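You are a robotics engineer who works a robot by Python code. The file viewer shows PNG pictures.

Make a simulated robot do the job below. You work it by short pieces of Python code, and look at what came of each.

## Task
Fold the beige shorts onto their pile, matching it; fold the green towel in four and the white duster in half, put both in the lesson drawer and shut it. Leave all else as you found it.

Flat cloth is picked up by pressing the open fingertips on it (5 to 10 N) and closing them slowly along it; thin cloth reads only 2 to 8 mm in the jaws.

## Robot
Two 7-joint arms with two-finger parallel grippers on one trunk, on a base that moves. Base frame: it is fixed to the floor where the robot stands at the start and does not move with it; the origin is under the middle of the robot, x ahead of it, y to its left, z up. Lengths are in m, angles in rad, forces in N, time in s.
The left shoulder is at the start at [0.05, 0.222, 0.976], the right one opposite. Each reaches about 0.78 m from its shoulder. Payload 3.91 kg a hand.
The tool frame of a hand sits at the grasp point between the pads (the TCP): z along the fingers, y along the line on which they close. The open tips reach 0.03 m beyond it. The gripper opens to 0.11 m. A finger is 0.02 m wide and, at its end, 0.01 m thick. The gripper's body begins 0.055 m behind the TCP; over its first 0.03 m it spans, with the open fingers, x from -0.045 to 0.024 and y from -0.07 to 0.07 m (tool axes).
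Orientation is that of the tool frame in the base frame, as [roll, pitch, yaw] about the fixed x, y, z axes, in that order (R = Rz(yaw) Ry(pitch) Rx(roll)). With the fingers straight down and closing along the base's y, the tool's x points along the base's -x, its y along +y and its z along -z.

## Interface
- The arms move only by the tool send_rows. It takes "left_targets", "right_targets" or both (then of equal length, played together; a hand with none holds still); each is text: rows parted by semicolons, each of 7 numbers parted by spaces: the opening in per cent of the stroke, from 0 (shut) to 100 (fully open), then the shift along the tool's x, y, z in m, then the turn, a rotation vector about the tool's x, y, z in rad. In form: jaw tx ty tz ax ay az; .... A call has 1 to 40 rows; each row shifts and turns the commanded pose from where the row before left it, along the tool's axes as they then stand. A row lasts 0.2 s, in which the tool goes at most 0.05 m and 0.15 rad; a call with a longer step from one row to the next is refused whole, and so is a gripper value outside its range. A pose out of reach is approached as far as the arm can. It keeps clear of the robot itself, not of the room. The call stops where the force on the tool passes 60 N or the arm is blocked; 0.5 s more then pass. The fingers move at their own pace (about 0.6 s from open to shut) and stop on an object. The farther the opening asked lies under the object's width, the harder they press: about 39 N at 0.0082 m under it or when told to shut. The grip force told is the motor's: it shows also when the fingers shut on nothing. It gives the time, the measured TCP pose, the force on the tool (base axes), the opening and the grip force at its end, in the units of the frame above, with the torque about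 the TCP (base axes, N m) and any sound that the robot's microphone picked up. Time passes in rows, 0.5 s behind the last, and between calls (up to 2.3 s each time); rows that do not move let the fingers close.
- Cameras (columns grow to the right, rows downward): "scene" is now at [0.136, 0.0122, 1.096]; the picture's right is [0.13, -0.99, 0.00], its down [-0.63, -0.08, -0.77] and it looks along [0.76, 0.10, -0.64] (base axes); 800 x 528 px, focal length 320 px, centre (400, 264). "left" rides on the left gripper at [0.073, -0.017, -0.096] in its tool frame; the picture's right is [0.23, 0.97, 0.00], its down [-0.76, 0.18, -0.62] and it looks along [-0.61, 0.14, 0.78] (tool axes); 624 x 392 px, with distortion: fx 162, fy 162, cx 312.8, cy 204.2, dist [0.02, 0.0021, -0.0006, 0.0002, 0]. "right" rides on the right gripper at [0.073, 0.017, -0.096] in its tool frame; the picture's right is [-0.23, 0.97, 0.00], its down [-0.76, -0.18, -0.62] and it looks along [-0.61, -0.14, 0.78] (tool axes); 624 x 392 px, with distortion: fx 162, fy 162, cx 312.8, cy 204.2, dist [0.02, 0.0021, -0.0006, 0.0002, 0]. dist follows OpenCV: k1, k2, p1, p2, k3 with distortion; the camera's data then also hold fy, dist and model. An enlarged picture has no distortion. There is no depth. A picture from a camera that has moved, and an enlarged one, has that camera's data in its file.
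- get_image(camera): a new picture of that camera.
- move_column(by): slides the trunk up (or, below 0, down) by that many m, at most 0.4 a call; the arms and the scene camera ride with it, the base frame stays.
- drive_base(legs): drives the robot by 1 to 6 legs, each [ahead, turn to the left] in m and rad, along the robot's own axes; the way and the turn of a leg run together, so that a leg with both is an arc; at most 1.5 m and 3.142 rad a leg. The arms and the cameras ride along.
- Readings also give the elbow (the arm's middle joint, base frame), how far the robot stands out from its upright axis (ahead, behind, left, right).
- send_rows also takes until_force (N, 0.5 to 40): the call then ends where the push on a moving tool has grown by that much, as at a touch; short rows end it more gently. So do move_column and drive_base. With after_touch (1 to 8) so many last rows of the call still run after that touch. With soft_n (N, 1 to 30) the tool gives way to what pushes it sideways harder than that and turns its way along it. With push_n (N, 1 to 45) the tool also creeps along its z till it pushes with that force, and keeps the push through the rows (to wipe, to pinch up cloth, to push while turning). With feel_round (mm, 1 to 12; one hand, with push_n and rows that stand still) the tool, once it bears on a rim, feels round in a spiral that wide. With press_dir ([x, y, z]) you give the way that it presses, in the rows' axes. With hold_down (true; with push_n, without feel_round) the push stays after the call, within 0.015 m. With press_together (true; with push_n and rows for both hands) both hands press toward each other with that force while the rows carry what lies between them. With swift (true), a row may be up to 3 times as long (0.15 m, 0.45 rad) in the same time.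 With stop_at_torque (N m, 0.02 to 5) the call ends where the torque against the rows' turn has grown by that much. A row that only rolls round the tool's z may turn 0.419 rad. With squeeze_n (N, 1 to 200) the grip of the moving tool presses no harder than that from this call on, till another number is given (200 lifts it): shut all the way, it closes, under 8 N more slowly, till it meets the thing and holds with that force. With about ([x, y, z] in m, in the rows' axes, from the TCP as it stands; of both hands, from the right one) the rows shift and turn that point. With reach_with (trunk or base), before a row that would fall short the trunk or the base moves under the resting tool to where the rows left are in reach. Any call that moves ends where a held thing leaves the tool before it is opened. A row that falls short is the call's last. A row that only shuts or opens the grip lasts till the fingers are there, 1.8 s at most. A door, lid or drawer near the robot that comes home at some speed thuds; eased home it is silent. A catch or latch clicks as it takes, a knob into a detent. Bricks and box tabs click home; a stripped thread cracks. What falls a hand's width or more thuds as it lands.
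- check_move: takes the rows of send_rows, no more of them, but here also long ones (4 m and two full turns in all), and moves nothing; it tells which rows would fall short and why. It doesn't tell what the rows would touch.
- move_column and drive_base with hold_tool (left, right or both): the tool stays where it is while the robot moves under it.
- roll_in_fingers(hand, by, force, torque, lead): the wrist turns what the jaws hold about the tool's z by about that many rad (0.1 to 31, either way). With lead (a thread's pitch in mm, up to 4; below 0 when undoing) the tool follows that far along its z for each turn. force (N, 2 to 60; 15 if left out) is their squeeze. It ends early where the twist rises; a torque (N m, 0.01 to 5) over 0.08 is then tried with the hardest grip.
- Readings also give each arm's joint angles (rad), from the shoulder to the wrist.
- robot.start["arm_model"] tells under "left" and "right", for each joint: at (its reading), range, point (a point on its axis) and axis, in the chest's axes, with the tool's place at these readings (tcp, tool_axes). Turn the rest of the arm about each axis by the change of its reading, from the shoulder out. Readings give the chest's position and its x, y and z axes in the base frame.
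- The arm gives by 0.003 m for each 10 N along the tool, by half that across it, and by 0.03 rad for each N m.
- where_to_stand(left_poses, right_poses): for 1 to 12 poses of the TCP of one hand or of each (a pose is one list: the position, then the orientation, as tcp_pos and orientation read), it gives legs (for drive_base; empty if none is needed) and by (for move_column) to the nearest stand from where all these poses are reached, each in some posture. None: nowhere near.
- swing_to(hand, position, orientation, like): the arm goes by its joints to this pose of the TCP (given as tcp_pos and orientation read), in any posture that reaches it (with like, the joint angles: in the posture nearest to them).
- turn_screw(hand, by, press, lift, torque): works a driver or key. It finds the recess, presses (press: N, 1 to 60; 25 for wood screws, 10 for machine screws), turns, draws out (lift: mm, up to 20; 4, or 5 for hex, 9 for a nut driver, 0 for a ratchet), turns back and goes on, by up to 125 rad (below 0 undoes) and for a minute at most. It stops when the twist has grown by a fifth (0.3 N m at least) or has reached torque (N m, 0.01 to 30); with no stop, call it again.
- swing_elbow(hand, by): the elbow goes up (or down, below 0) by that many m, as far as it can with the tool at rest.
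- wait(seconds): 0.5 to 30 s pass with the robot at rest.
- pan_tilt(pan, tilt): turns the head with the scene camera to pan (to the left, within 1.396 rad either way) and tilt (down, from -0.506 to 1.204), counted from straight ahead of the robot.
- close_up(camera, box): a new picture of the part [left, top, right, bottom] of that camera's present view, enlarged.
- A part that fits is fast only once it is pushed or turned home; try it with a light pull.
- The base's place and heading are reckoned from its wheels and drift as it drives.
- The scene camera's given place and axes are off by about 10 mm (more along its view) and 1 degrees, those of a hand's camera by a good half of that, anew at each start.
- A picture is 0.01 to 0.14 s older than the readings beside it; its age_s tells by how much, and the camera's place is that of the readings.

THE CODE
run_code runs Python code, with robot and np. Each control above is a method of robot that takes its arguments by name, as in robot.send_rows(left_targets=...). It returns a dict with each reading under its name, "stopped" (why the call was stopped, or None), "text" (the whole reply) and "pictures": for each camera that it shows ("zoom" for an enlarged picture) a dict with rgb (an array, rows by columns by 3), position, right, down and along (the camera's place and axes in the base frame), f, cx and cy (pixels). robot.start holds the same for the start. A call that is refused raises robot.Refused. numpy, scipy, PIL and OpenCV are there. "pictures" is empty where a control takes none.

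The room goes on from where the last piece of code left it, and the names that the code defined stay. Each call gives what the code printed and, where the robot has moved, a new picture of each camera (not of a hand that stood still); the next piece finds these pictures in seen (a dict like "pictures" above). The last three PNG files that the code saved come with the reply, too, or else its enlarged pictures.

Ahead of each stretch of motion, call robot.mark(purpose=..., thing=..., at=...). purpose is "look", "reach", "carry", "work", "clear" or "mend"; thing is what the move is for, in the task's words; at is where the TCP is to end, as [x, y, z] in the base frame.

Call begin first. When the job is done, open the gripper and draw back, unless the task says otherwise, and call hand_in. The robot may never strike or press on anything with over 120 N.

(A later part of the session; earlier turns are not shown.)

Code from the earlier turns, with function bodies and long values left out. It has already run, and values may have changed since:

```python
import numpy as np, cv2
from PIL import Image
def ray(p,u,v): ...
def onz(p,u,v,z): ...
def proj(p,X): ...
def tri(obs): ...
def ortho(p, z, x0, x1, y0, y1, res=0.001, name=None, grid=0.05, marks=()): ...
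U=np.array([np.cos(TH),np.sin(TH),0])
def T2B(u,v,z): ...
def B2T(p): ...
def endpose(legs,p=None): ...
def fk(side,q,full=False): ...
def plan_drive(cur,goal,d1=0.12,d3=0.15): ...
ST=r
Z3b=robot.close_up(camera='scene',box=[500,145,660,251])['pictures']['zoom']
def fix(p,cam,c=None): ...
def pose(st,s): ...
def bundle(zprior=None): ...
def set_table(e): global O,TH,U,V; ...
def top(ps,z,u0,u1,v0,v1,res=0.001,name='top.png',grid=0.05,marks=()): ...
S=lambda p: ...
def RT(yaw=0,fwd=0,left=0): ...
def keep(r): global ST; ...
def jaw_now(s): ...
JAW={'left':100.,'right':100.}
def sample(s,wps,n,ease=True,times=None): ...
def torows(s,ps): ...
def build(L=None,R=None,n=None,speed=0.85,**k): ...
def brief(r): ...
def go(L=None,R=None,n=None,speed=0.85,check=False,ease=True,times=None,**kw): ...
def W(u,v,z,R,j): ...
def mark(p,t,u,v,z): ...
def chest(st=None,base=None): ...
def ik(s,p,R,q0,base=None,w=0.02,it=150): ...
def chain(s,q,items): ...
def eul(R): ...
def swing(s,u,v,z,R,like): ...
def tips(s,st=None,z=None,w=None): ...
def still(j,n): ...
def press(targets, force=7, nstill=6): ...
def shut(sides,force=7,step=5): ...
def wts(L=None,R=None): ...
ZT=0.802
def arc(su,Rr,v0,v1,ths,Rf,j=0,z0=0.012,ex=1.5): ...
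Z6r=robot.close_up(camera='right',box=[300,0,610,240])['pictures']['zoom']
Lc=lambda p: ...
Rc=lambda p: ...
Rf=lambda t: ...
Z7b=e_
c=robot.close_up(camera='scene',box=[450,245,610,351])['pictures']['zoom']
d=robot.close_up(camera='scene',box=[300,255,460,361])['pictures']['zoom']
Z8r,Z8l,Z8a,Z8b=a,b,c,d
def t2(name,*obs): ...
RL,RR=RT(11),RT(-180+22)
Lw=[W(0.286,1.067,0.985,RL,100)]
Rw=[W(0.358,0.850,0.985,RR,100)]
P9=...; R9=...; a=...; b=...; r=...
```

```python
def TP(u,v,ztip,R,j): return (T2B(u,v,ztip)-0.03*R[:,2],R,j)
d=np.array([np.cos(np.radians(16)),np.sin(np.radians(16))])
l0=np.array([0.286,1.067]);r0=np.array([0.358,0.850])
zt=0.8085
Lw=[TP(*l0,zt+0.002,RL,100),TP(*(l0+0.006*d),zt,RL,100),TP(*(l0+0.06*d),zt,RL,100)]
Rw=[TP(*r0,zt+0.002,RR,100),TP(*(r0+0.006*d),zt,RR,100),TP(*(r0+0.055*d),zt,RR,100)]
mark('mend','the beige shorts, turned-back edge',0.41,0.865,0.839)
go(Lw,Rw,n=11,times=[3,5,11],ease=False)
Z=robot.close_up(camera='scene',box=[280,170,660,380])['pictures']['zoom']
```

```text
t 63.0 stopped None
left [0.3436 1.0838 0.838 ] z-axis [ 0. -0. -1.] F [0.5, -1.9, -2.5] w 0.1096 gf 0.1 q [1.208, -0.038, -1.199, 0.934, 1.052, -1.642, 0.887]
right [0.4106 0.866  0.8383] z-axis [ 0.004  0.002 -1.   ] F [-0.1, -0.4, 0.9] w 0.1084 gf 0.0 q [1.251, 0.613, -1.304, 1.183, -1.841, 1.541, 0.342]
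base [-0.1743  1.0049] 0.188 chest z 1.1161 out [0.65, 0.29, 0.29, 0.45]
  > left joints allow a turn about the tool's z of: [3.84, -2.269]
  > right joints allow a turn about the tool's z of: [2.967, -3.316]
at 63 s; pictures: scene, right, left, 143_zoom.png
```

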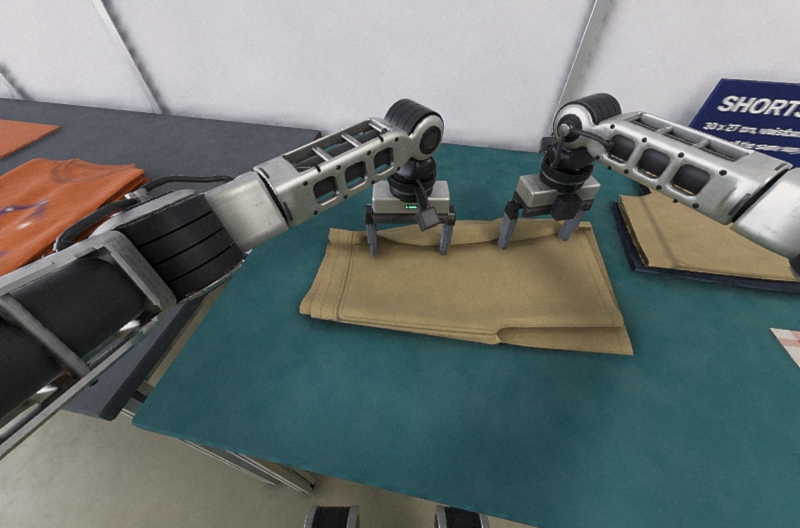

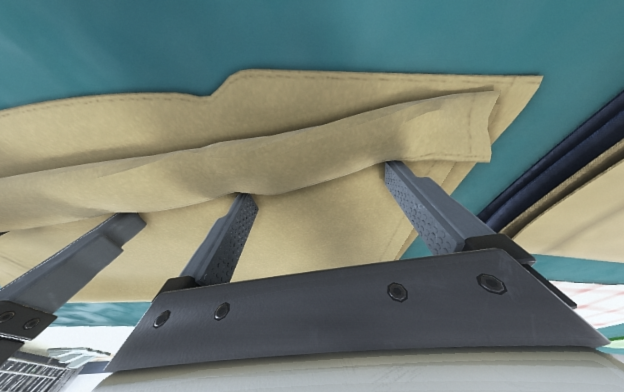

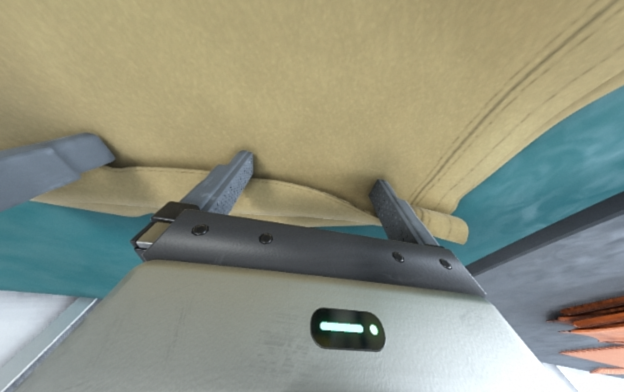

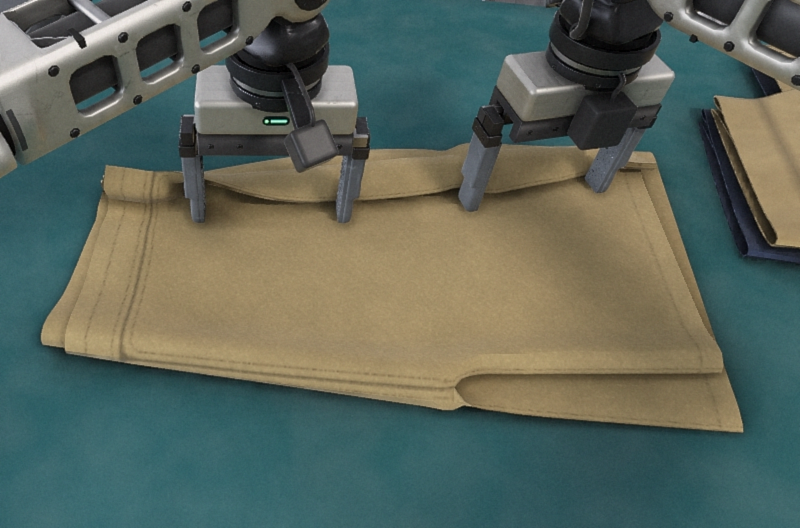

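```python
Lw=[TP(*(l0+0.10*d),zt+0.002,RT(11,5,1),100),TP(*(l0+0.14*d),zt+0.006,RT(11,16,0),100),TP(*(l0+0.15*d),zt+0.04,RT(11,22,0),100),TP(*(l0+0.11*d),zt+0.09,RT(8,18,0),100)]
Rw=[TP(*(r0+0.09*d),zt+0.002,RT(-158,5,1),100),TP(*(r0+0.125*d),zt+0.006,RT(-158,14,3),100),TP(*(r0+0.135*d),zt+0.04,RT(-160,20,3),100),TP(*(r0+0.11*d),zt+0.09,RT(-165,20,3),100)]
tm=[4,8,10,12]
r=go(Lw,Rw,n=12,times=tm,ease=False,check=True)
if 'every row' in r['text']:
    mark('mend','the beige shorts, turned-back edge',0.455,0.88,0.927)
    go(Lw,Rw,n=12,times=tm,ease=False)
    P10=robot.get_image(camera='scene')['pictures']['scene']
    Z10=robot.close_up(camera='scene',box=[280,170,660,380])['pictures']['zoom']
    top([S(P10),S(Z10)],ZT+0.008,0.05,0.6,0.6,1.35,0.001,'top.png');Image.fromarray(Z10['rgb']).save('z.png')
```

```text
12 rows: every row is in reach
t 66.0 stopped None
left [0.3828 1.0977 0.9263] z-axis [ 0.308 -0.001 -0.952] F [0.2, -0.1, -0.6] w 0.1096 gf 0.1 q [1.325, 0.073, -1.19, 1.162, 0.97, -1.573, 0.932]
right [0.4538 0.8776 0.9264] z-axis [ 0.341  0.049 -0.939] F [0.3, 0.4, -0.5] w 0.1084 gf 0.0 q [1.353, 0.682, -1.253, 1.363, -1.997, 1.433, 0.565]
base [-0.1742  1.0049] 0.188 chest z 1.1163 out [0.65, 0.29, 0.3, 0.46]
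  > left joints allow a turn about the tool's z of: [4.014, -2.618]
  > right joints allow a turn about the tool's z of: [2.793, -3.491]
at 66 s; pictures: scene, right, left, top.png, z.png
```

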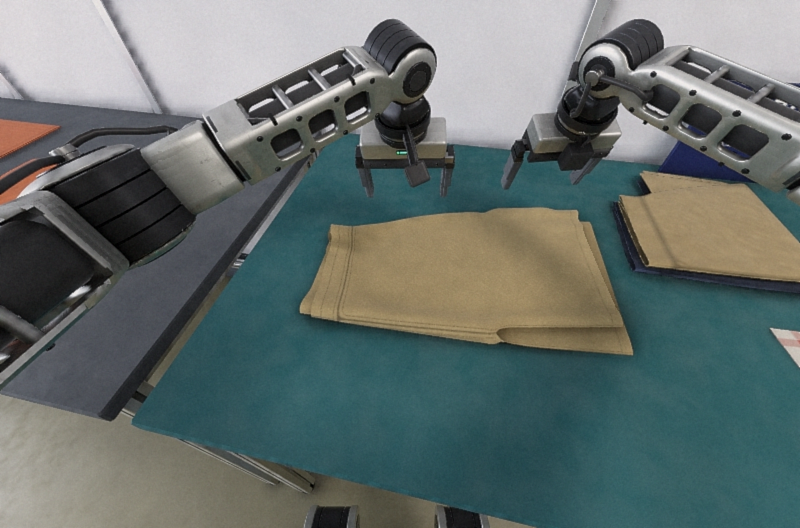

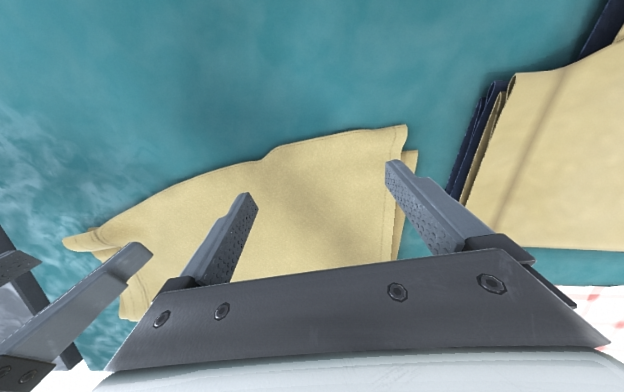

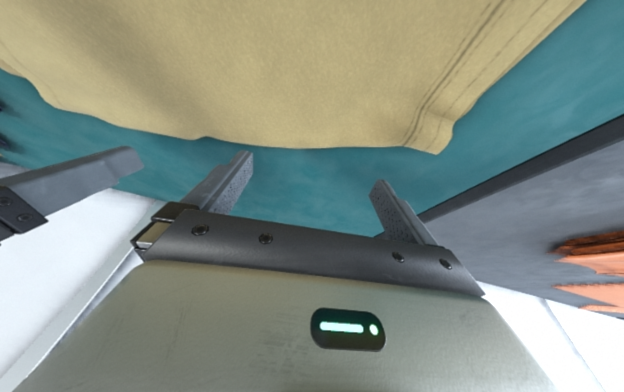

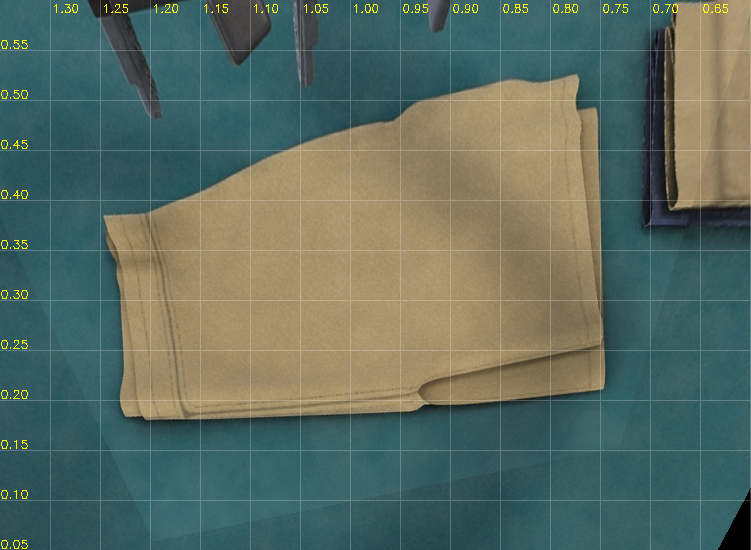

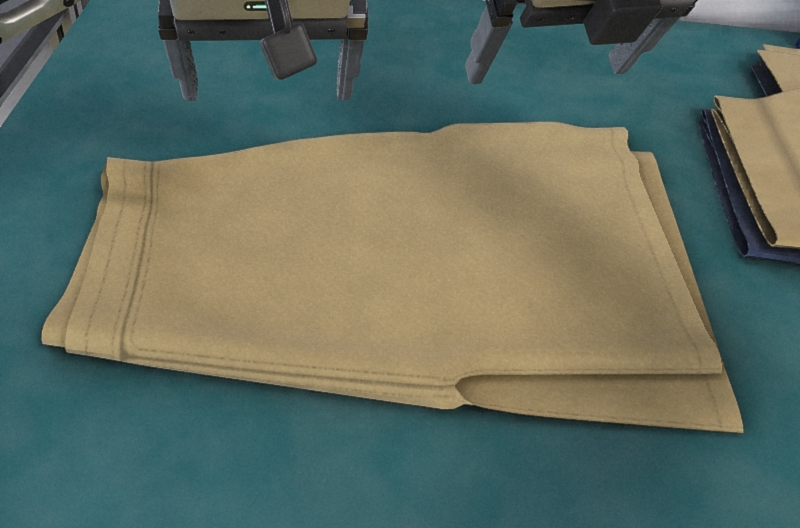

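```python
R10=seen['right'];L10=seen['left']
Z10p=robot.close_up(camera='scene',box=[600,150,800,310])['pictures']['zoom']
Z10r=robot.close_up(camera='right',box=[424,0,624,270])['pictures']['zoom']
Z10c=robot.close_up(camera='scene',box=[480,270,660,389])['pictures']['zoom']
```

```text
at 66 s; pictures: 150_zoom.png, 151_zoom.png, 152_zoom.png
```

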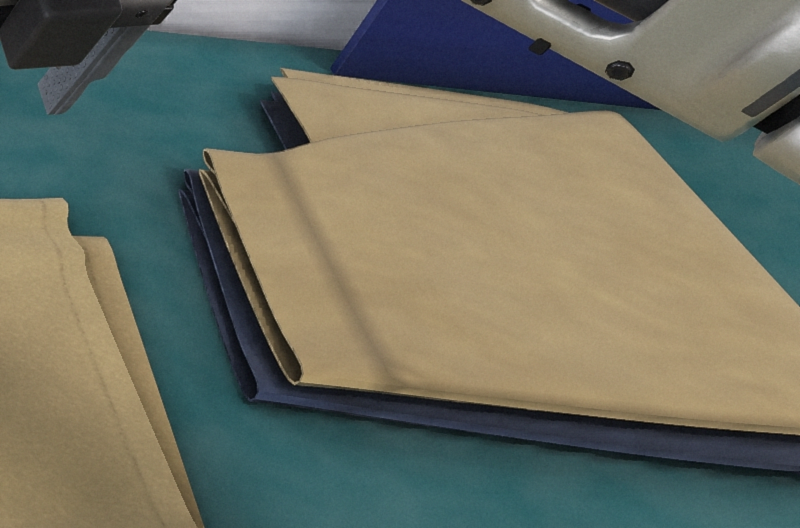

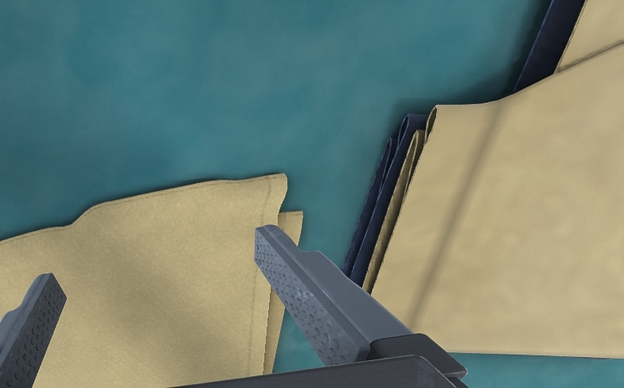

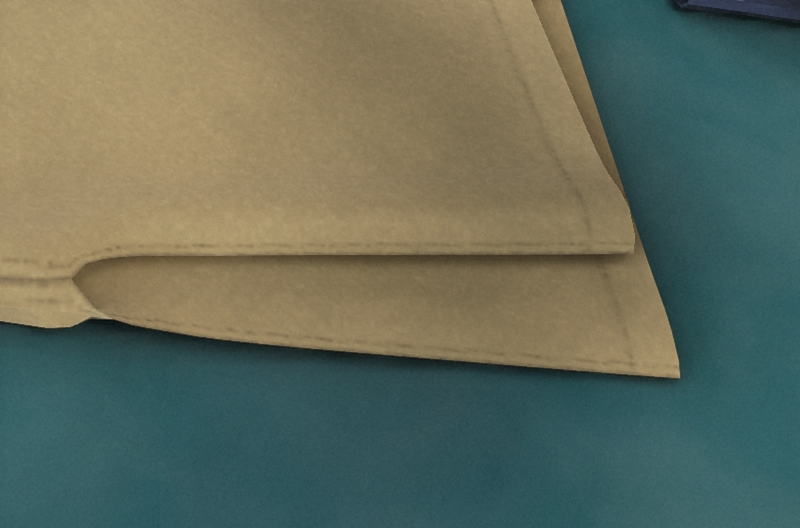

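```python
t2('pile waist far',(S(Z10p),208,149),(Rc(Z10r),436,105),(Rc(Z6r),455,178))
t2('pile spine waist',(S(Z10p),300,381),(Rc(Z6r),271,219))
t2('pile hem top',(S(Z10p),272,78),(Rc(Z6r),516,216))
t2('pile hem low',(S(Z10p),280,68),(Rc(Z6r),524,221))
t2('pile fold far',(S(Z10p),618,113),(Rc(Z6r),431,339))
t2('navy spine waist',(S(Z10p),252,403),(Rc(Z6r),263,206))
t2('pile fold near',(S(Z3b),719,420),(Rc(Z6r),254,368))
t2('pile fold near',(S(P9),1,1),(Rc(Z6r),254,368)) if False else None
print(B2T(onz(Rc(Z6r),254,368,0.83)),B2T(onz(Rc(Z6r),243,355,0.812)),B2T(onz(S(Z3b),719,420,0.83)))
t2('sign left',(S(Z10p),336,76),(Rc(Z6r),511,251))
t2('top hem corner',(S(Z10p),66,199),(Rc(Z10r),286,174))
t2('low hem corner',(S(Z10p),106,237),(Rc(Z10r),303,211))
t2('top inseam corner',(S(Z10c),634,252),(S(Z7b),650,251))
t2('top inseam ridge',(S(Z10c),629,205),(S(Z7b),654,212))
t2('low inseam corner',(S(Z10c),680,378),(S(Z7b),686,385))
t2('crotch',(S(Z10c),72,278),(S(Z7b),80,290))
t2('top inseam R9',(S(Z10c),634,252),(Rc(R9),368,250))
t2('low inseam R9',(S(Z10c),680,378),(Rc(R9),367,260))
```

```text
pile waist far [0.567  0.6904 0.8281] [array([-2.5,  1.1]), array([-1.9,  1.8]), array([1.7, 1.4])]
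pile spine waist [0.3732 0.6926 0.8293] [array([-1.6, -0.9]), array([-0.5,  0.6])]
pile hem top [0.6521 0.6316 0.8325] [array([0.4, 0.4]), array([ 0.5, -0.2])]
pile hem low [0.6666 0.6223 0.8319] [array([0.7, 0.8]), array([ 1. , -0.4])]
pile fold far [0.6399 0.443  0.8414] [array([-5.5, -1.7]), array([-1.8,  1.3])]
navy spine waist [0.3725 0.7037 0.8094] [array([0.6, 0.3]), array([ 0.2, -0.2])]
pile fold near [0.3822 0.433  0.8373] [array([-0.9,  0.8]), array([0.1, 0.3])]
[0.3861 0.4249 0.83  ] [0.373  0.4433 0.812 ] [0.3909 0.4242 0.83  ]
sign left [0.7101 0.5622 0.8079] [array([-1.1, -1.4]), array([-1.5,  0.5])]
top hem corner [0.5249 0.772  0.8099] [array([-0.9,  0.1]), array([0.6, 0. ])]
low hem corner [0.4969 0.7512 0.807 ] [array([ 1.2, -0.3]), array([-0.8, -0.1])]
top inseam corner [0.2553 0.7498 0.8104] [array([0.7, 0.5]), array([-0.7, -0.5])]
top inseam ridge [0.2635 0.754  0.8232] [array([6. , 3.9]), array([-5.7, -4.2])]
low inseam corner [0.213  0.7445 0.8065] [array([0.2, 0.2]), array([-0.2, -0.1])]
crotch [0.193  0.9377 0.8352] [array([1.8, 0.9]), array([-1.8, -0.8])]
top inseam R9 [0.2511 0.7555 0.8151] [array([-7.3,  1.2]), array([1.4, 0.8])]
low inseam R9 [0.2143 0.743  0.8049] [array([ 1.6, -0.2]), array([-0.3, -0.1])]
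at 66 s; pictures: none, as the robot has not moved
```

```python
Rq=RT(-77)
Rw=[TP(0.30,0.79,0.885,RT(-95,4),55),TP(0.2665,0.773,0.835,Rq,42)]
r=go(None,Rw,check=True)
if 'every row' in r['text']:
    mark('mend','the beige shorts, upper leg',0.2665,0.773,0.865)
    go(None,Rw)
    R11=robot.get_image(camera='right')['pictures']['right']
    Z11=robot.close_up(camera='right',box=[190,110,430,261])['pictures']['zoom']
    top(Rc(R11),0.81,0.17,0.36,0.69,0.88,0.0004,'hands.png',0.02,tips('right'));Image.fromarray(Z11['rgb']).save('z.png')
```

```text
17 rows: every row is in reach
t 70.0 stopped None
left [0.3828 1.0974 0.9261] z-axis [ 0.308 -0.001 -0.952] F [0.1, -0.1, -0.6] w 0.1096 gf 0.0 q [1.325, 0.073, -1.19, 1.161, 0.97, -1.571, 0.932]
right [0.2663 0.7736 0.8648] z-axis [ 0.002  0.    -1.   ] F [1.0, -0.3, -0.2] w 0.0454 gf 0.0 q [1.192, 1.201, -1.333, 1.969, -1.742, 1.513, -0.852]
base [-0.1743  1.0049] 0.188 chest z 1.1163 out [0.59, 0.29, 0.3, 0.56]
  > right joints allow a turn about the tool's z of: [3.84, -2.094]
at 70 s; pictures: scene, right, hands.png, z.png
```

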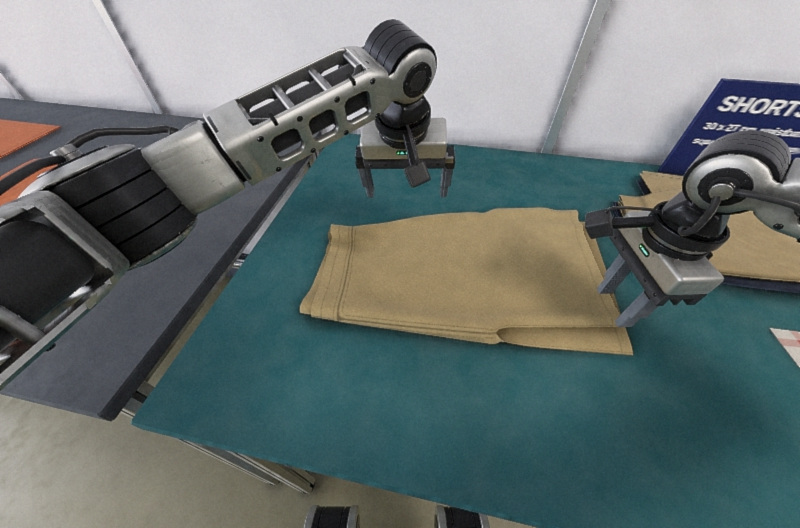

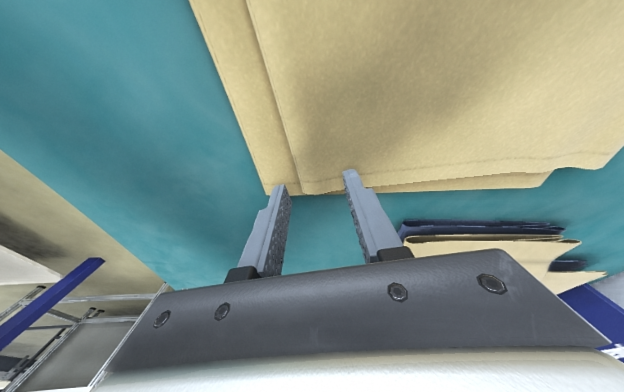

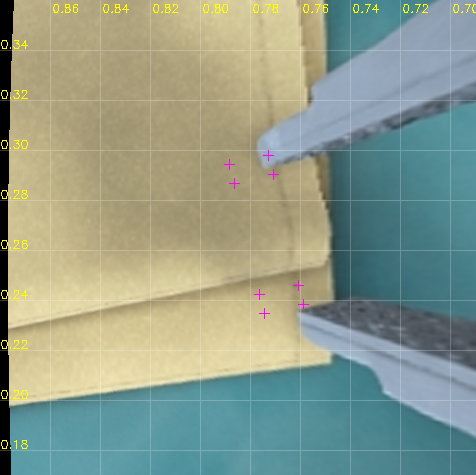

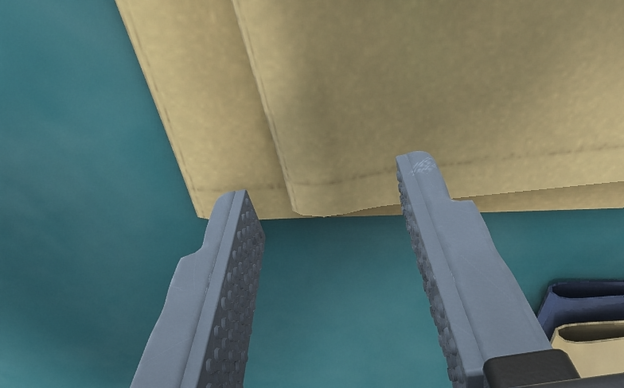

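```python
dd=np.array([np.cos(np.radians(13)),np.sin(np.radians(13))]);c0=np.array([0.2665,0.774])
mark('mend','the beige shorts, upper leg',0.225,0.765,0.842)
Rw=[TP(*c0,0.8075,Rq,42),TP(*(c0-0.004*dd),0.8072,Rq,28),TP(*(c0-0.008*dd),0.8072,Rq,14),TP(*(c0-0.010*dd),0.8072,Rq,0),TP(*(c0-0.0101*dd),0.8072,Rq,0)]
go(None,Rw,n=11,times=[3,5,7,9,11],ease=False)
Z=robot.close_up(camera='right',box=[220,120,400,233])['pictures']['zoom'];Image.fromarray(Z['rgb']).save('z0.png')
if ST['right_grip_width']>0.002:
    go(None,[TP(*(c0-0.02*dd),0.812,Rq,0),TP(0.229,0.762,0.812,Rq,0)],n=5)
    P12=robot.get_image(camera='scene')['pictures']['scene']
    Z12=robot.close_up(camera='scene',box=[280,170,680,400])['pictures']['zoom']
    top([S(P12),S(Z12)],ZT+0.008,0.05,0.6,0.6,1.35,0.001,'top.png');Image.fromarray(Z12['rgb']).save('z.png')
```

```text
t 77.3 stopped None
left [0.3827 1.0975 0.9261] z-axis [ 0.308 -0.001 -0.952] F [0.3, -0.1, -0.7] w 0.1096 gf 0.1 q [1.325, 0.073, -1.19, 1.161, 0.97, -1.571, 0.932]
right [0.2573 0.7725 0.8378] z-axis [ 0.001 -0.002 -1.   ] F [1.1, -0.5, -0.6] w 0.0 gf 17.1 q [1.133, 1.208, -1.36, 1.979, -1.792, 1.449, -0.838]
base [-0.1743  1.0049] 0.188 chest z 1.1163 out [0.59, 0.29, 0.3, 0.56]
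  > right joints allow a turn about the tool's z of: [3.84, -2.094]
at 77 s; pictures: scene, right, z0.png
```

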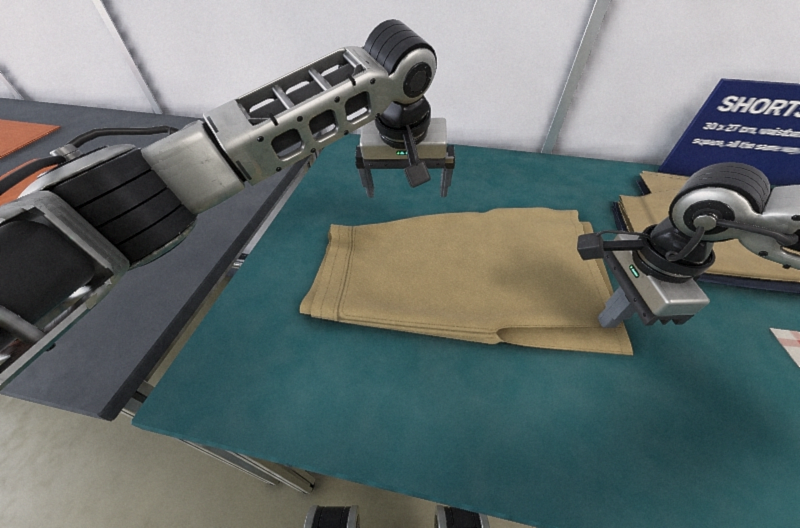

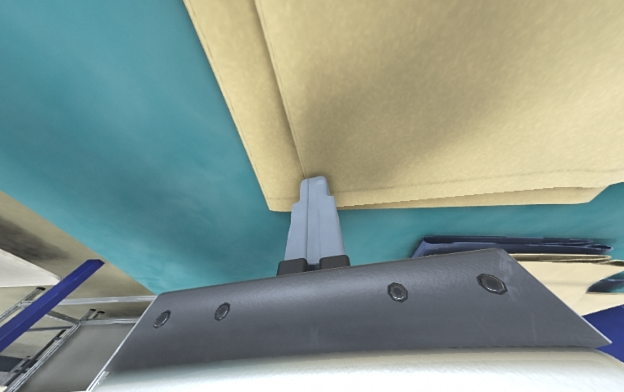

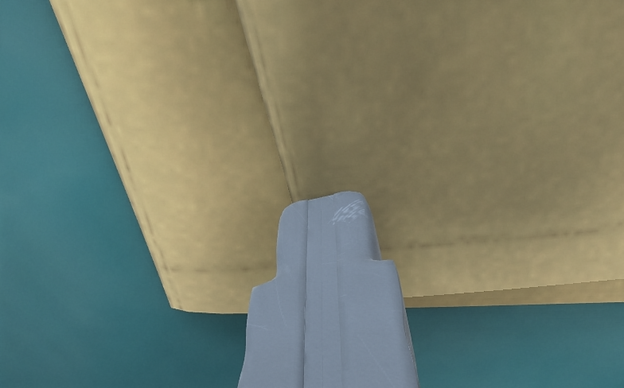

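```python
mark('mend','the beige shorts, upper leg',0.243,0.769,0.836)
p,R=pose(ST,'right');y=np.sign(R[:,1]@U)
rows=still(0,3)+'; '+'; '.join(['0 0 %.4f 0 0 0 0'%(-y*0.005)]*3)
r=keep(robot.send_rows(right_targets=rows,push_n=3));brief(r)
P12=robot.get_image(camera='scene')['pictures']['scene']
Z12=robot.close_up(camera='scene',box=[280,170,680,400])['pictures']['zoom']
top([S(P12),S(Z12)],ZT+0.008,0.05,0.6,0.6,1.35,0.001,'top.png')
Z=robot.close_up(camera='right',box=[220,120,400,233])['pictures']['zoom'];Image.fromarray(Z['rgb']).save('z0.png')
```

```text
t 78.9 stopped None
left [0.3827 1.0976 0.9261] z-axis [ 0.308 -0.001 -0.952] F [0.3, -0.2, -0.7] w 0.1096 gf 0.0 q [1.325, 0.073, -1.19, 1.161, 0.97, -1.571, 0.932]
right [0.2432 0.7693 0.8345] z-axis [ 0.004 -0.001 -1.   ] F [1.9, 0.5, 3.1] w 0.0 gf 16.9 q [1.11, 1.246, -1.365, 2.035, -1.808, 1.426, -0.817]
base [-0.1743  1.0049] 0.188 chest z 1.1163 out [0.59, 0.29, 0.3, 0.56]
  > right joints allow a turn about the tool's z of: [3.84, -2.094]
at 79 s; pictures: scene, right, top.png, z0.png
```

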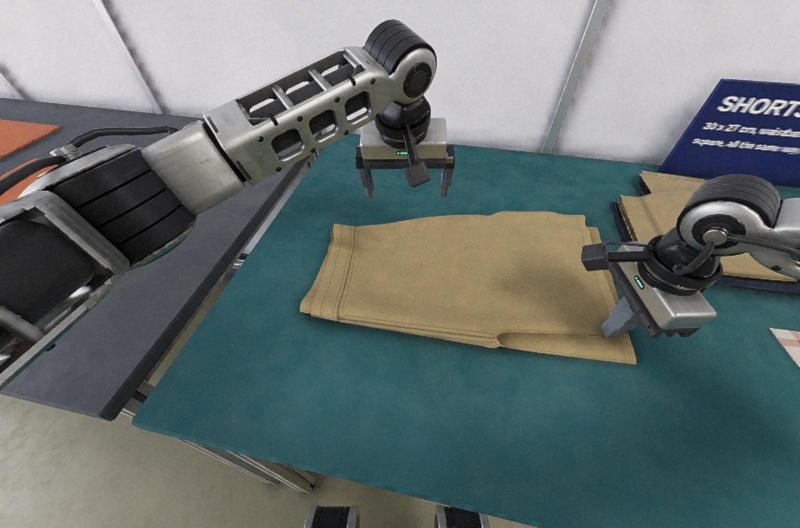

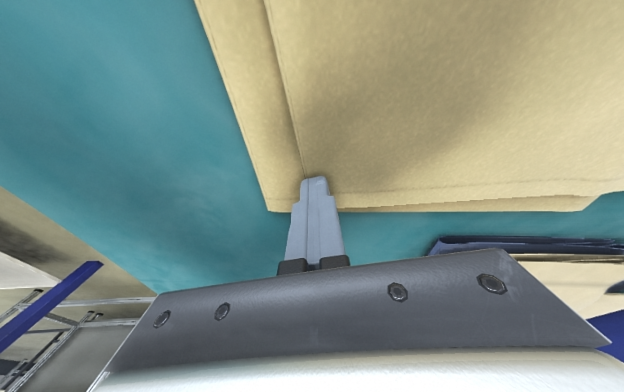

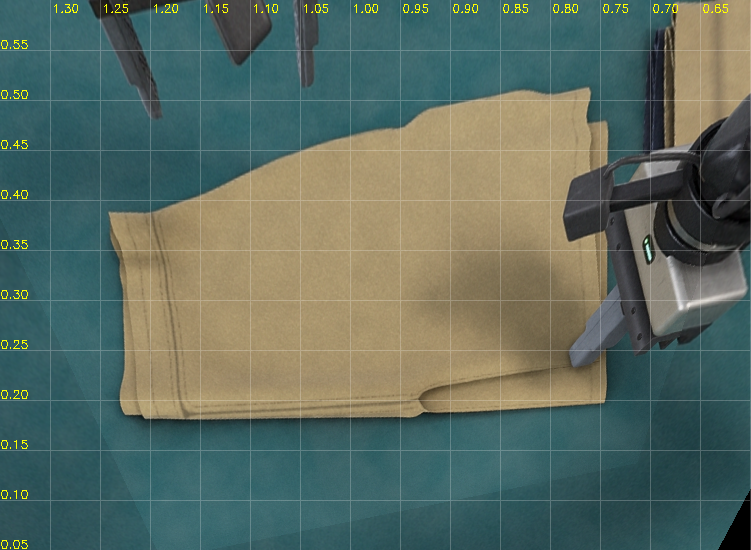

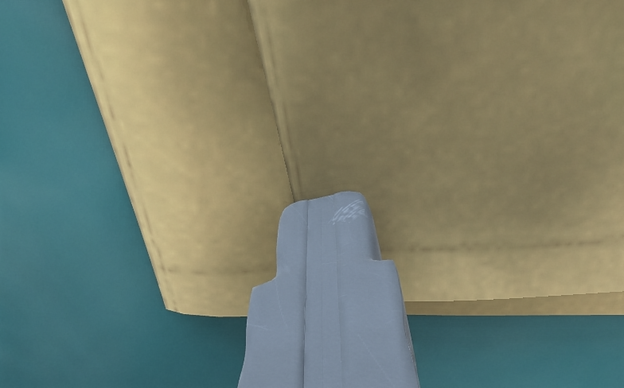

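```python
def remap(w,base):
    c,C=chest();c2,C2=chest(base=base);M=C@C2.T
    return (c+M@(w[0]-c2),M@w[1],w[2])
def chk(L,R):
    r=robot.check_move(left_targets=torows('left',L)[0],right_targets=torows('right',R)[0]);return r['text']
hovL=TP(0.232,0.952,0.84,RT(0,25),60);hovR=TP(0.402,0.952,0.84,RT(-180,25),60)
preL=[TP(0.28,1.06,0.89,RT(0,22),60),TP(0.232,0.96,0.88,RT(0,25),60),hovL]
preR=[TP(0.245,0.77,0.86,Rq,10),TP(0.40,0.85,0.89,RT(-170,20),60),hovR]
upL=TP(0.232,0.952,1.09,RT(0,25),0);upR=TP(0.402,0.952,1.09,RT(-180,28),0)
print(chk(preL+[upL],preR+[upR]))
def lay(tl,tr):
    L=[];R=[]
    for k,(v,z) in enumerate([(0.725,1.09),(0.66,1.06),(0.59,0.99),(0.52,0.92),(0.462,0.855)]):
        a=k/4
        L.append(TP(0.424,v,z,RT(0,tl[0]+(tl[2]-tl[0])*a,tl[1]+(tl[3]-tl[1])*a),0));R.append(TP(0.594,v,z,RT(-180,tr[0]+(tr[2]-tr[0])*a,tr[1]+(tr[3]-tr[1])*a),0))
    return L,R
for base in [(-0.165,0.58,15,1.116),(-0.165,0.62,15,1.116),(-0.165,0.62,10,1.116),(-0.165,0.58,20,1.116),(-0.165,0.66,15,1.116)]:
    L,R=lay((35,0,35,-20),(44,20,32,5));c2,C2=chest(base=base)
    ds=[[round(float(np.linalg.norm(w[0]-0.19*w[1][:,2]-(c2+C2@[0.05,sg*0.2222,0]))),3) for w in X] for X,sg in ((L,1),(R,-1))]
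    print(base,ds)
    print('   ',chk(preL+[upL]+[remap(w,base) for w in L],preR+[upR]+[remap(w,base) for w in R]))
```

```text
every row is in reach
(-0.165, 0.58, 15, 1.116) [[0.503, 0.505, 0.509, 0.529, 0.556], [0.588, 0.568, 0.547, 0.539, 0.546]]
    every row is in reach
(-0.165, 0.62, 15, 1.116) [[0.511, 0.517, 0.525, 0.548, 0.577], [0.57, 0.553, 0.536, 0.532, 0.543]]
    left hand would fall short: row 9 (row 9: joint 2 at its end (1 is at the shoulder); short by 0.061 m and 0.052 rad; no clear posture reaches the last pose from here; it does with the tool turned by [-0.314, -0.401, -0.087] rad about the base axes; with reach_with the robot looks for a place from which the rows are in reach)
(-0.165, 0.62, 10, 1.116) [[0.493, 0.499, 0.507, 0.53, 0.561], [0.59, 0.572, 0.555, 0.551, 0.561]]
    right hand would fall short: row 5 (row 5: the arm is stretched; short by 0.003 m and 0.0 rad; another posture of the arm reaches the last pose; with reach_with the robot looks for a place from which the rows are in reach)
(-0.165, 0.58, 20, 1.116) [[0.522, 0.523, 0.527, 0.546, 0.573], [0.569, 0.548, 0.528, 0.52, 0.528]]
    left hand would fall short: row 9 (row 9: joint 2 at its end (1 is at the shoulder); short by 0.055 m and 0.052 rad; no clear posture reaches the last pose from here; it does with the tool turned by [-0.349, -0.367, -0.087] rad about the base axes; with reach_with the robot looks for a place from which the rows are in reach)
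(-0.165, 0.66, 15, 1.116) [[0.523, 0.531, 0.543, 0.569, 0.6], [0.555, 0.541, 0.528, 0.529, 0.542]]
    left hand would fall short: row 8, 9 (row 8: joint 2 at its end (1 is at the shoulder); short by 0.049 m and 0.035 rad; no clear posture reaches the last pose from here; with reach_with the robot looks for a place from which the rows are in reach)
at 79 s; pictures: scene
```

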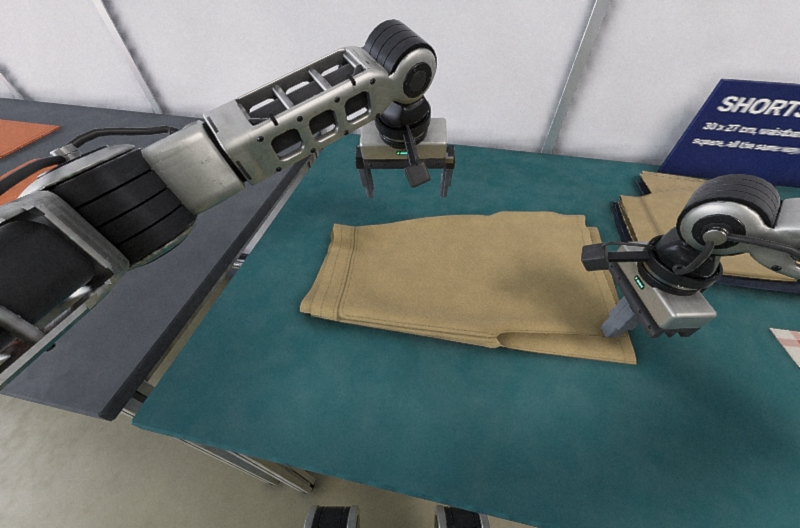

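```python
hovL=TP(0.232,0.952,0.832,RT(0,24),60);hovR=TP(0.402,0.952,0.832,RT(-180,24),60)
Lw=[TP(0.36,1.09,0.898,RT(6,19),90),TP(0.26,1.0,0.885,RT(0,23),65),hovL]
Rw=[TP(0.255,0.772,0.85,RT(-84,2),5),TP(0.385,0.88,0.885,RT(-165,21),55),hovR]
tm=[1.5,7,10]
r=go(Lw,Rw,times=tm,check=True)
if 'every row' in r['text']:
    mark('reach','the beige shorts, cross-fold line',0.39,0.952,0.86)
    go(Lw,Rw,times=tm)
    P13=robot.get_image(camera='scene')['pictures']['scene'];R13=robot.get_image(camera='right')['pictures']['right'];L13=robot.get_image(camera='left')['pictures']['left']
    a=top(S(P13),0.808,0.1,0.56,0.68,1.3,0.001,None,0.05,tips('left')+tips('right'))
    b=top(Lc(L13),0.808,0.1,0.56,0.68,1.3,0.001,None,0.05,tips('left')+tips('right'))
    Image.fromarray(np.hstack([a,b])).save('top.png')
```

```text
27 rows: every row is in reach
t 84.9 stopped None
left [0.2194 0.9525 0.86  ] z-axis [ 0.4    0.005 -0.916] F [0.5, 0.0, -0.5] w 0.0676 gf 0.1 q [1.136, -0.096, -1.464, 1.646, 0.73, -1.698, 1.429]
right [0.3887 0.9515 0.857 ] z-axis [ 0.399  0.003 -0.917] F [0.6, -1.0, 0.7] w 0.0665 gf 0.1 q [1.159, 0.579, -1.274, 1.604, -2.285, 1.47, 1.159]
base [-0.1743  1.0049] 0.188 chest z 1.1162 out [0.59, 0.29, 0.29, 0.44]
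  > left joints allow a turn about the tool's z of: [4.712, -2.094]
  > right joints allow a turn about the tool's z of: [2.269, -4.363]
at 85 s; pictures: scene, right, left, top.png
```

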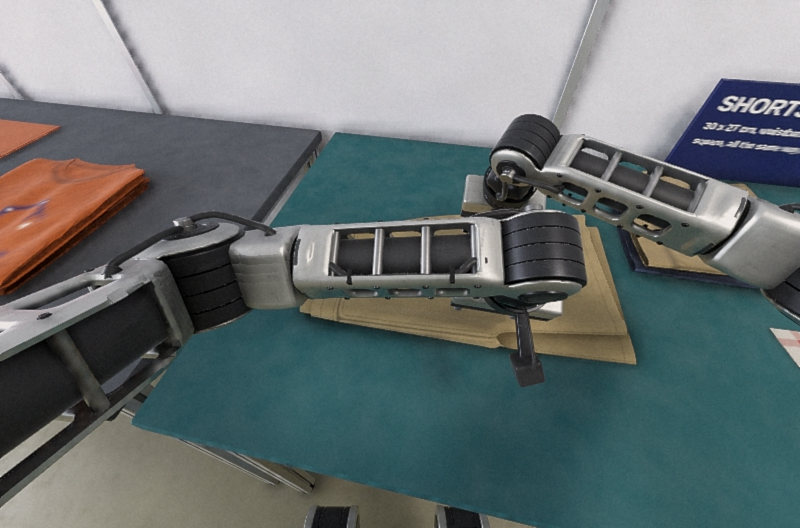

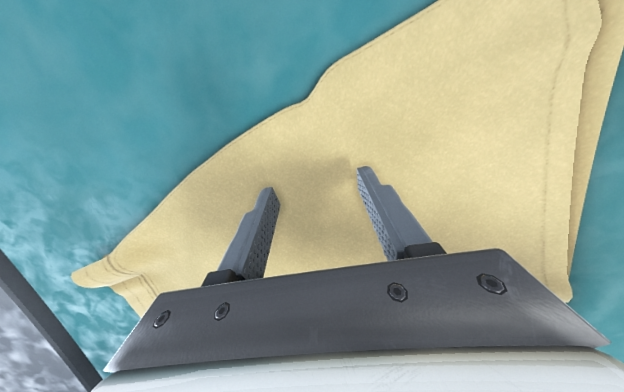

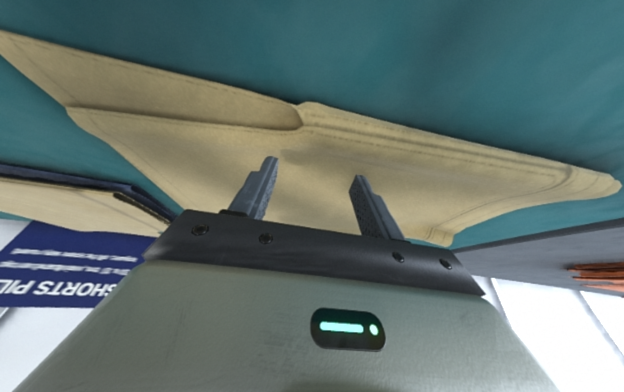

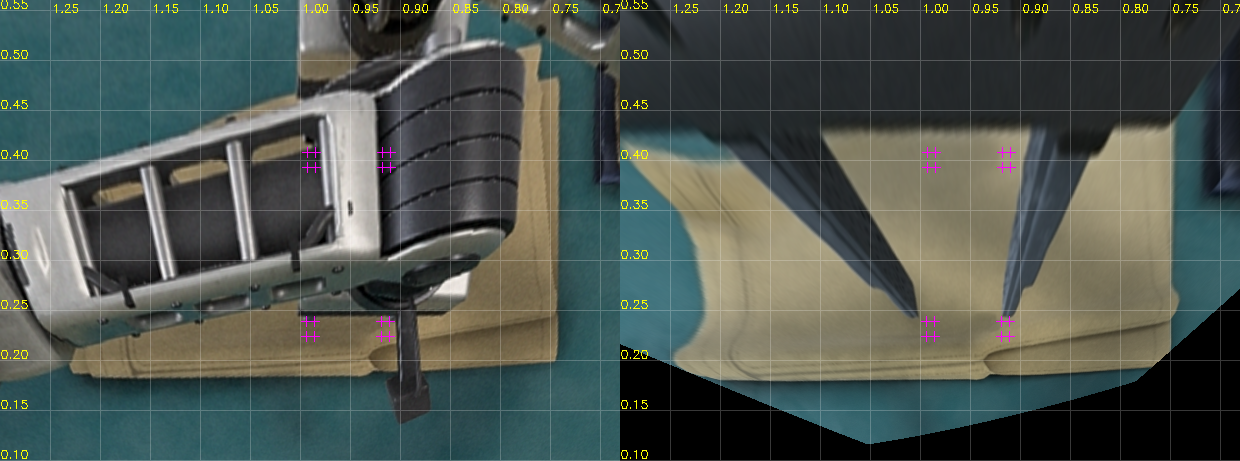

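```python
def pressw(ws,force=7,nstill=5):
    kw={}
    for s,w in ws.items():
        rows,_=torows(s,sample(s,[w],2));kw[s+'_targets']=rows+'; '+still(w[2],nstill);JAW[s]=w[2]
    r=keep(robot.send_rows(push_n=force,**kw));brief(r);return r
mark('work','the beige shorts, pinch the cross fold',0.39,0.952,0.835)
pressw({'left':TP(0.228,0.952,0.817,RT(0,24),61),'right':TP(0.398,0.952,0.817,RT(-180,24),61)},8)
shut(['left','right'],8,7)
a=robot.close_up(camera='left',box=[220,80,420,206])['pictures']['zoom']
b=robot.close_up(camera='right',box=[220,60,460,211])['pictures']['zoom']
Image.fromarray(np.hstack([a['rgb'],b['rgb']])).save('hands.png')
```

```text
t 86.6 stopped None
left [0.22   0.9516 0.8354] z-axis [ 0.413  0.    -0.911] F [-0.9, -0.2, 8.2] w 0.0666 gf 0.1 q [1.094, -0.091, -1.506, 1.618, 0.675, -1.641, 1.433]
right [0.3911 0.9519 0.8354] z-axis [ 0.413  0.003 -0.911] F [-2.9, -1.3, 8.9] w 0.0665 gf 0.1 q [1.124, 0.571, -1.295, 1.571, -2.328, 1.414, 1.155]
base [-0.1743  1.0049] 0.188 chest z 1.1164 out [0.59, 0.29, 0.29, 0.44]
  > left joints allow a turn about the tool's z of: [4.887, -2.094]
  > right joints allow a turn about the tool's z of: [2.269, -4.363]
t 90.3 stopped None
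left [0.2218 0.9514 0.8363] z-axis [ 0.422 -0.011 -0.906] F [2.7, 1.0, 9.4] w 0.0094 gf 38.3 q [1.093, -0.086, -1.503, 1.623, 0.665, -1.632, 1.429]
right [0.3904 0.9534 0.8365] z-axis [ 0.413  0.004 -0.911] F [-3.7, 0.0, 8.3] w 0.0066 gf 32.9 q [1.126, 0.569, -1.293, 1.574, -2.328, 1.417, 1.155]
base [-0.1743  1.0049] 0.188 chest z 1.1163 out [0.59, 0.29, 0.29, 0.44]
  > left joints allow a turn about the tool's z of: [4.887, -2.094]
  > right joints allow a turn about the tool's z of: [2.269, -4.363]
at 92 s; pictures: scene, right, left, hands.png
```

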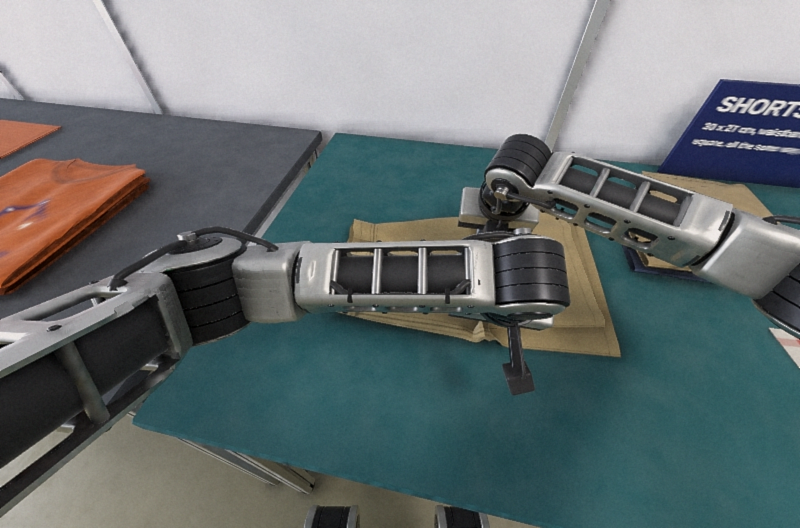

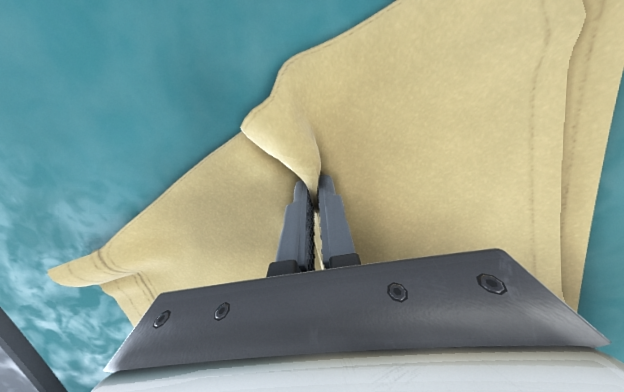

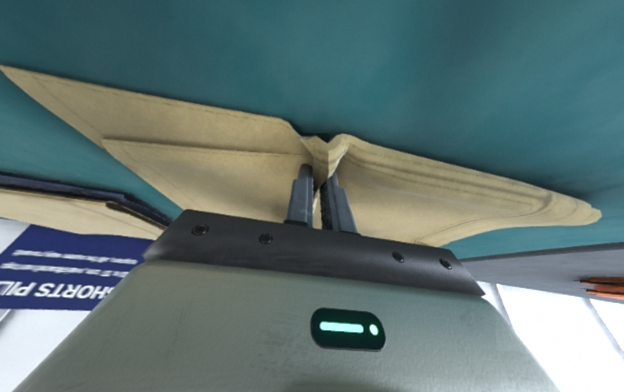

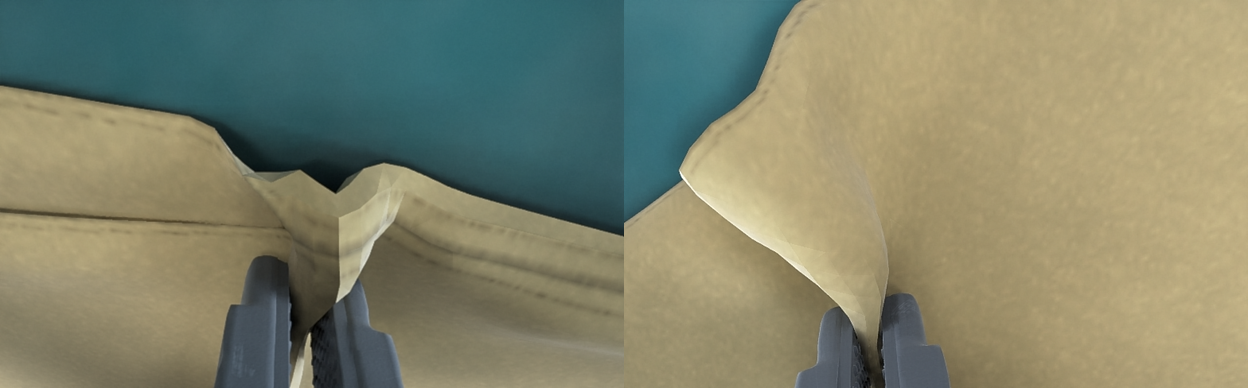

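```python
mark('carry','the beige shorts',0.39,0.952,1.0)
go([TP(0.235,0.952,0.96,RT(0,24.5),0)],[TP(0.403,0.953,0.96,RT(-180,24.5),0)],n=9)
Z=robot.close_up(camera='scene',box=[300,150,700,414])['pictures']['zoom']
```

```text
t 95.7 stopped None
left [0.2247 0.9513 0.9823] z-axis [ 0.403  0.008 -0.915] F [-0.2, 0.0, -1.4] w 0.0074 gf 30.7 q [1.517, -0.122, -1.381, 1.649, 1.108, -1.763, 1.491]
right [0.3922 0.9514 0.9822] z-axis [ 0.405 -0.006 -0.914] F [-0.9, -0.7, -0.7] w 0.0064 gf 31.8 q [1.379, 0.559, -1.159, 1.621, -2.119, 1.716, 1.108]
base [-0.1743  1.0049] 0.188 chest z 1.1121 out [0.59, 0.29, 0.29, 0.44]
  > left joints allow a turn about the tool's z of: [3.316, -1.571]
  > right joints allow a turn about the tool's z of: [2.094, -4.189]
at 96 s; pictures: scene, right, left, 185_zoom.png
```

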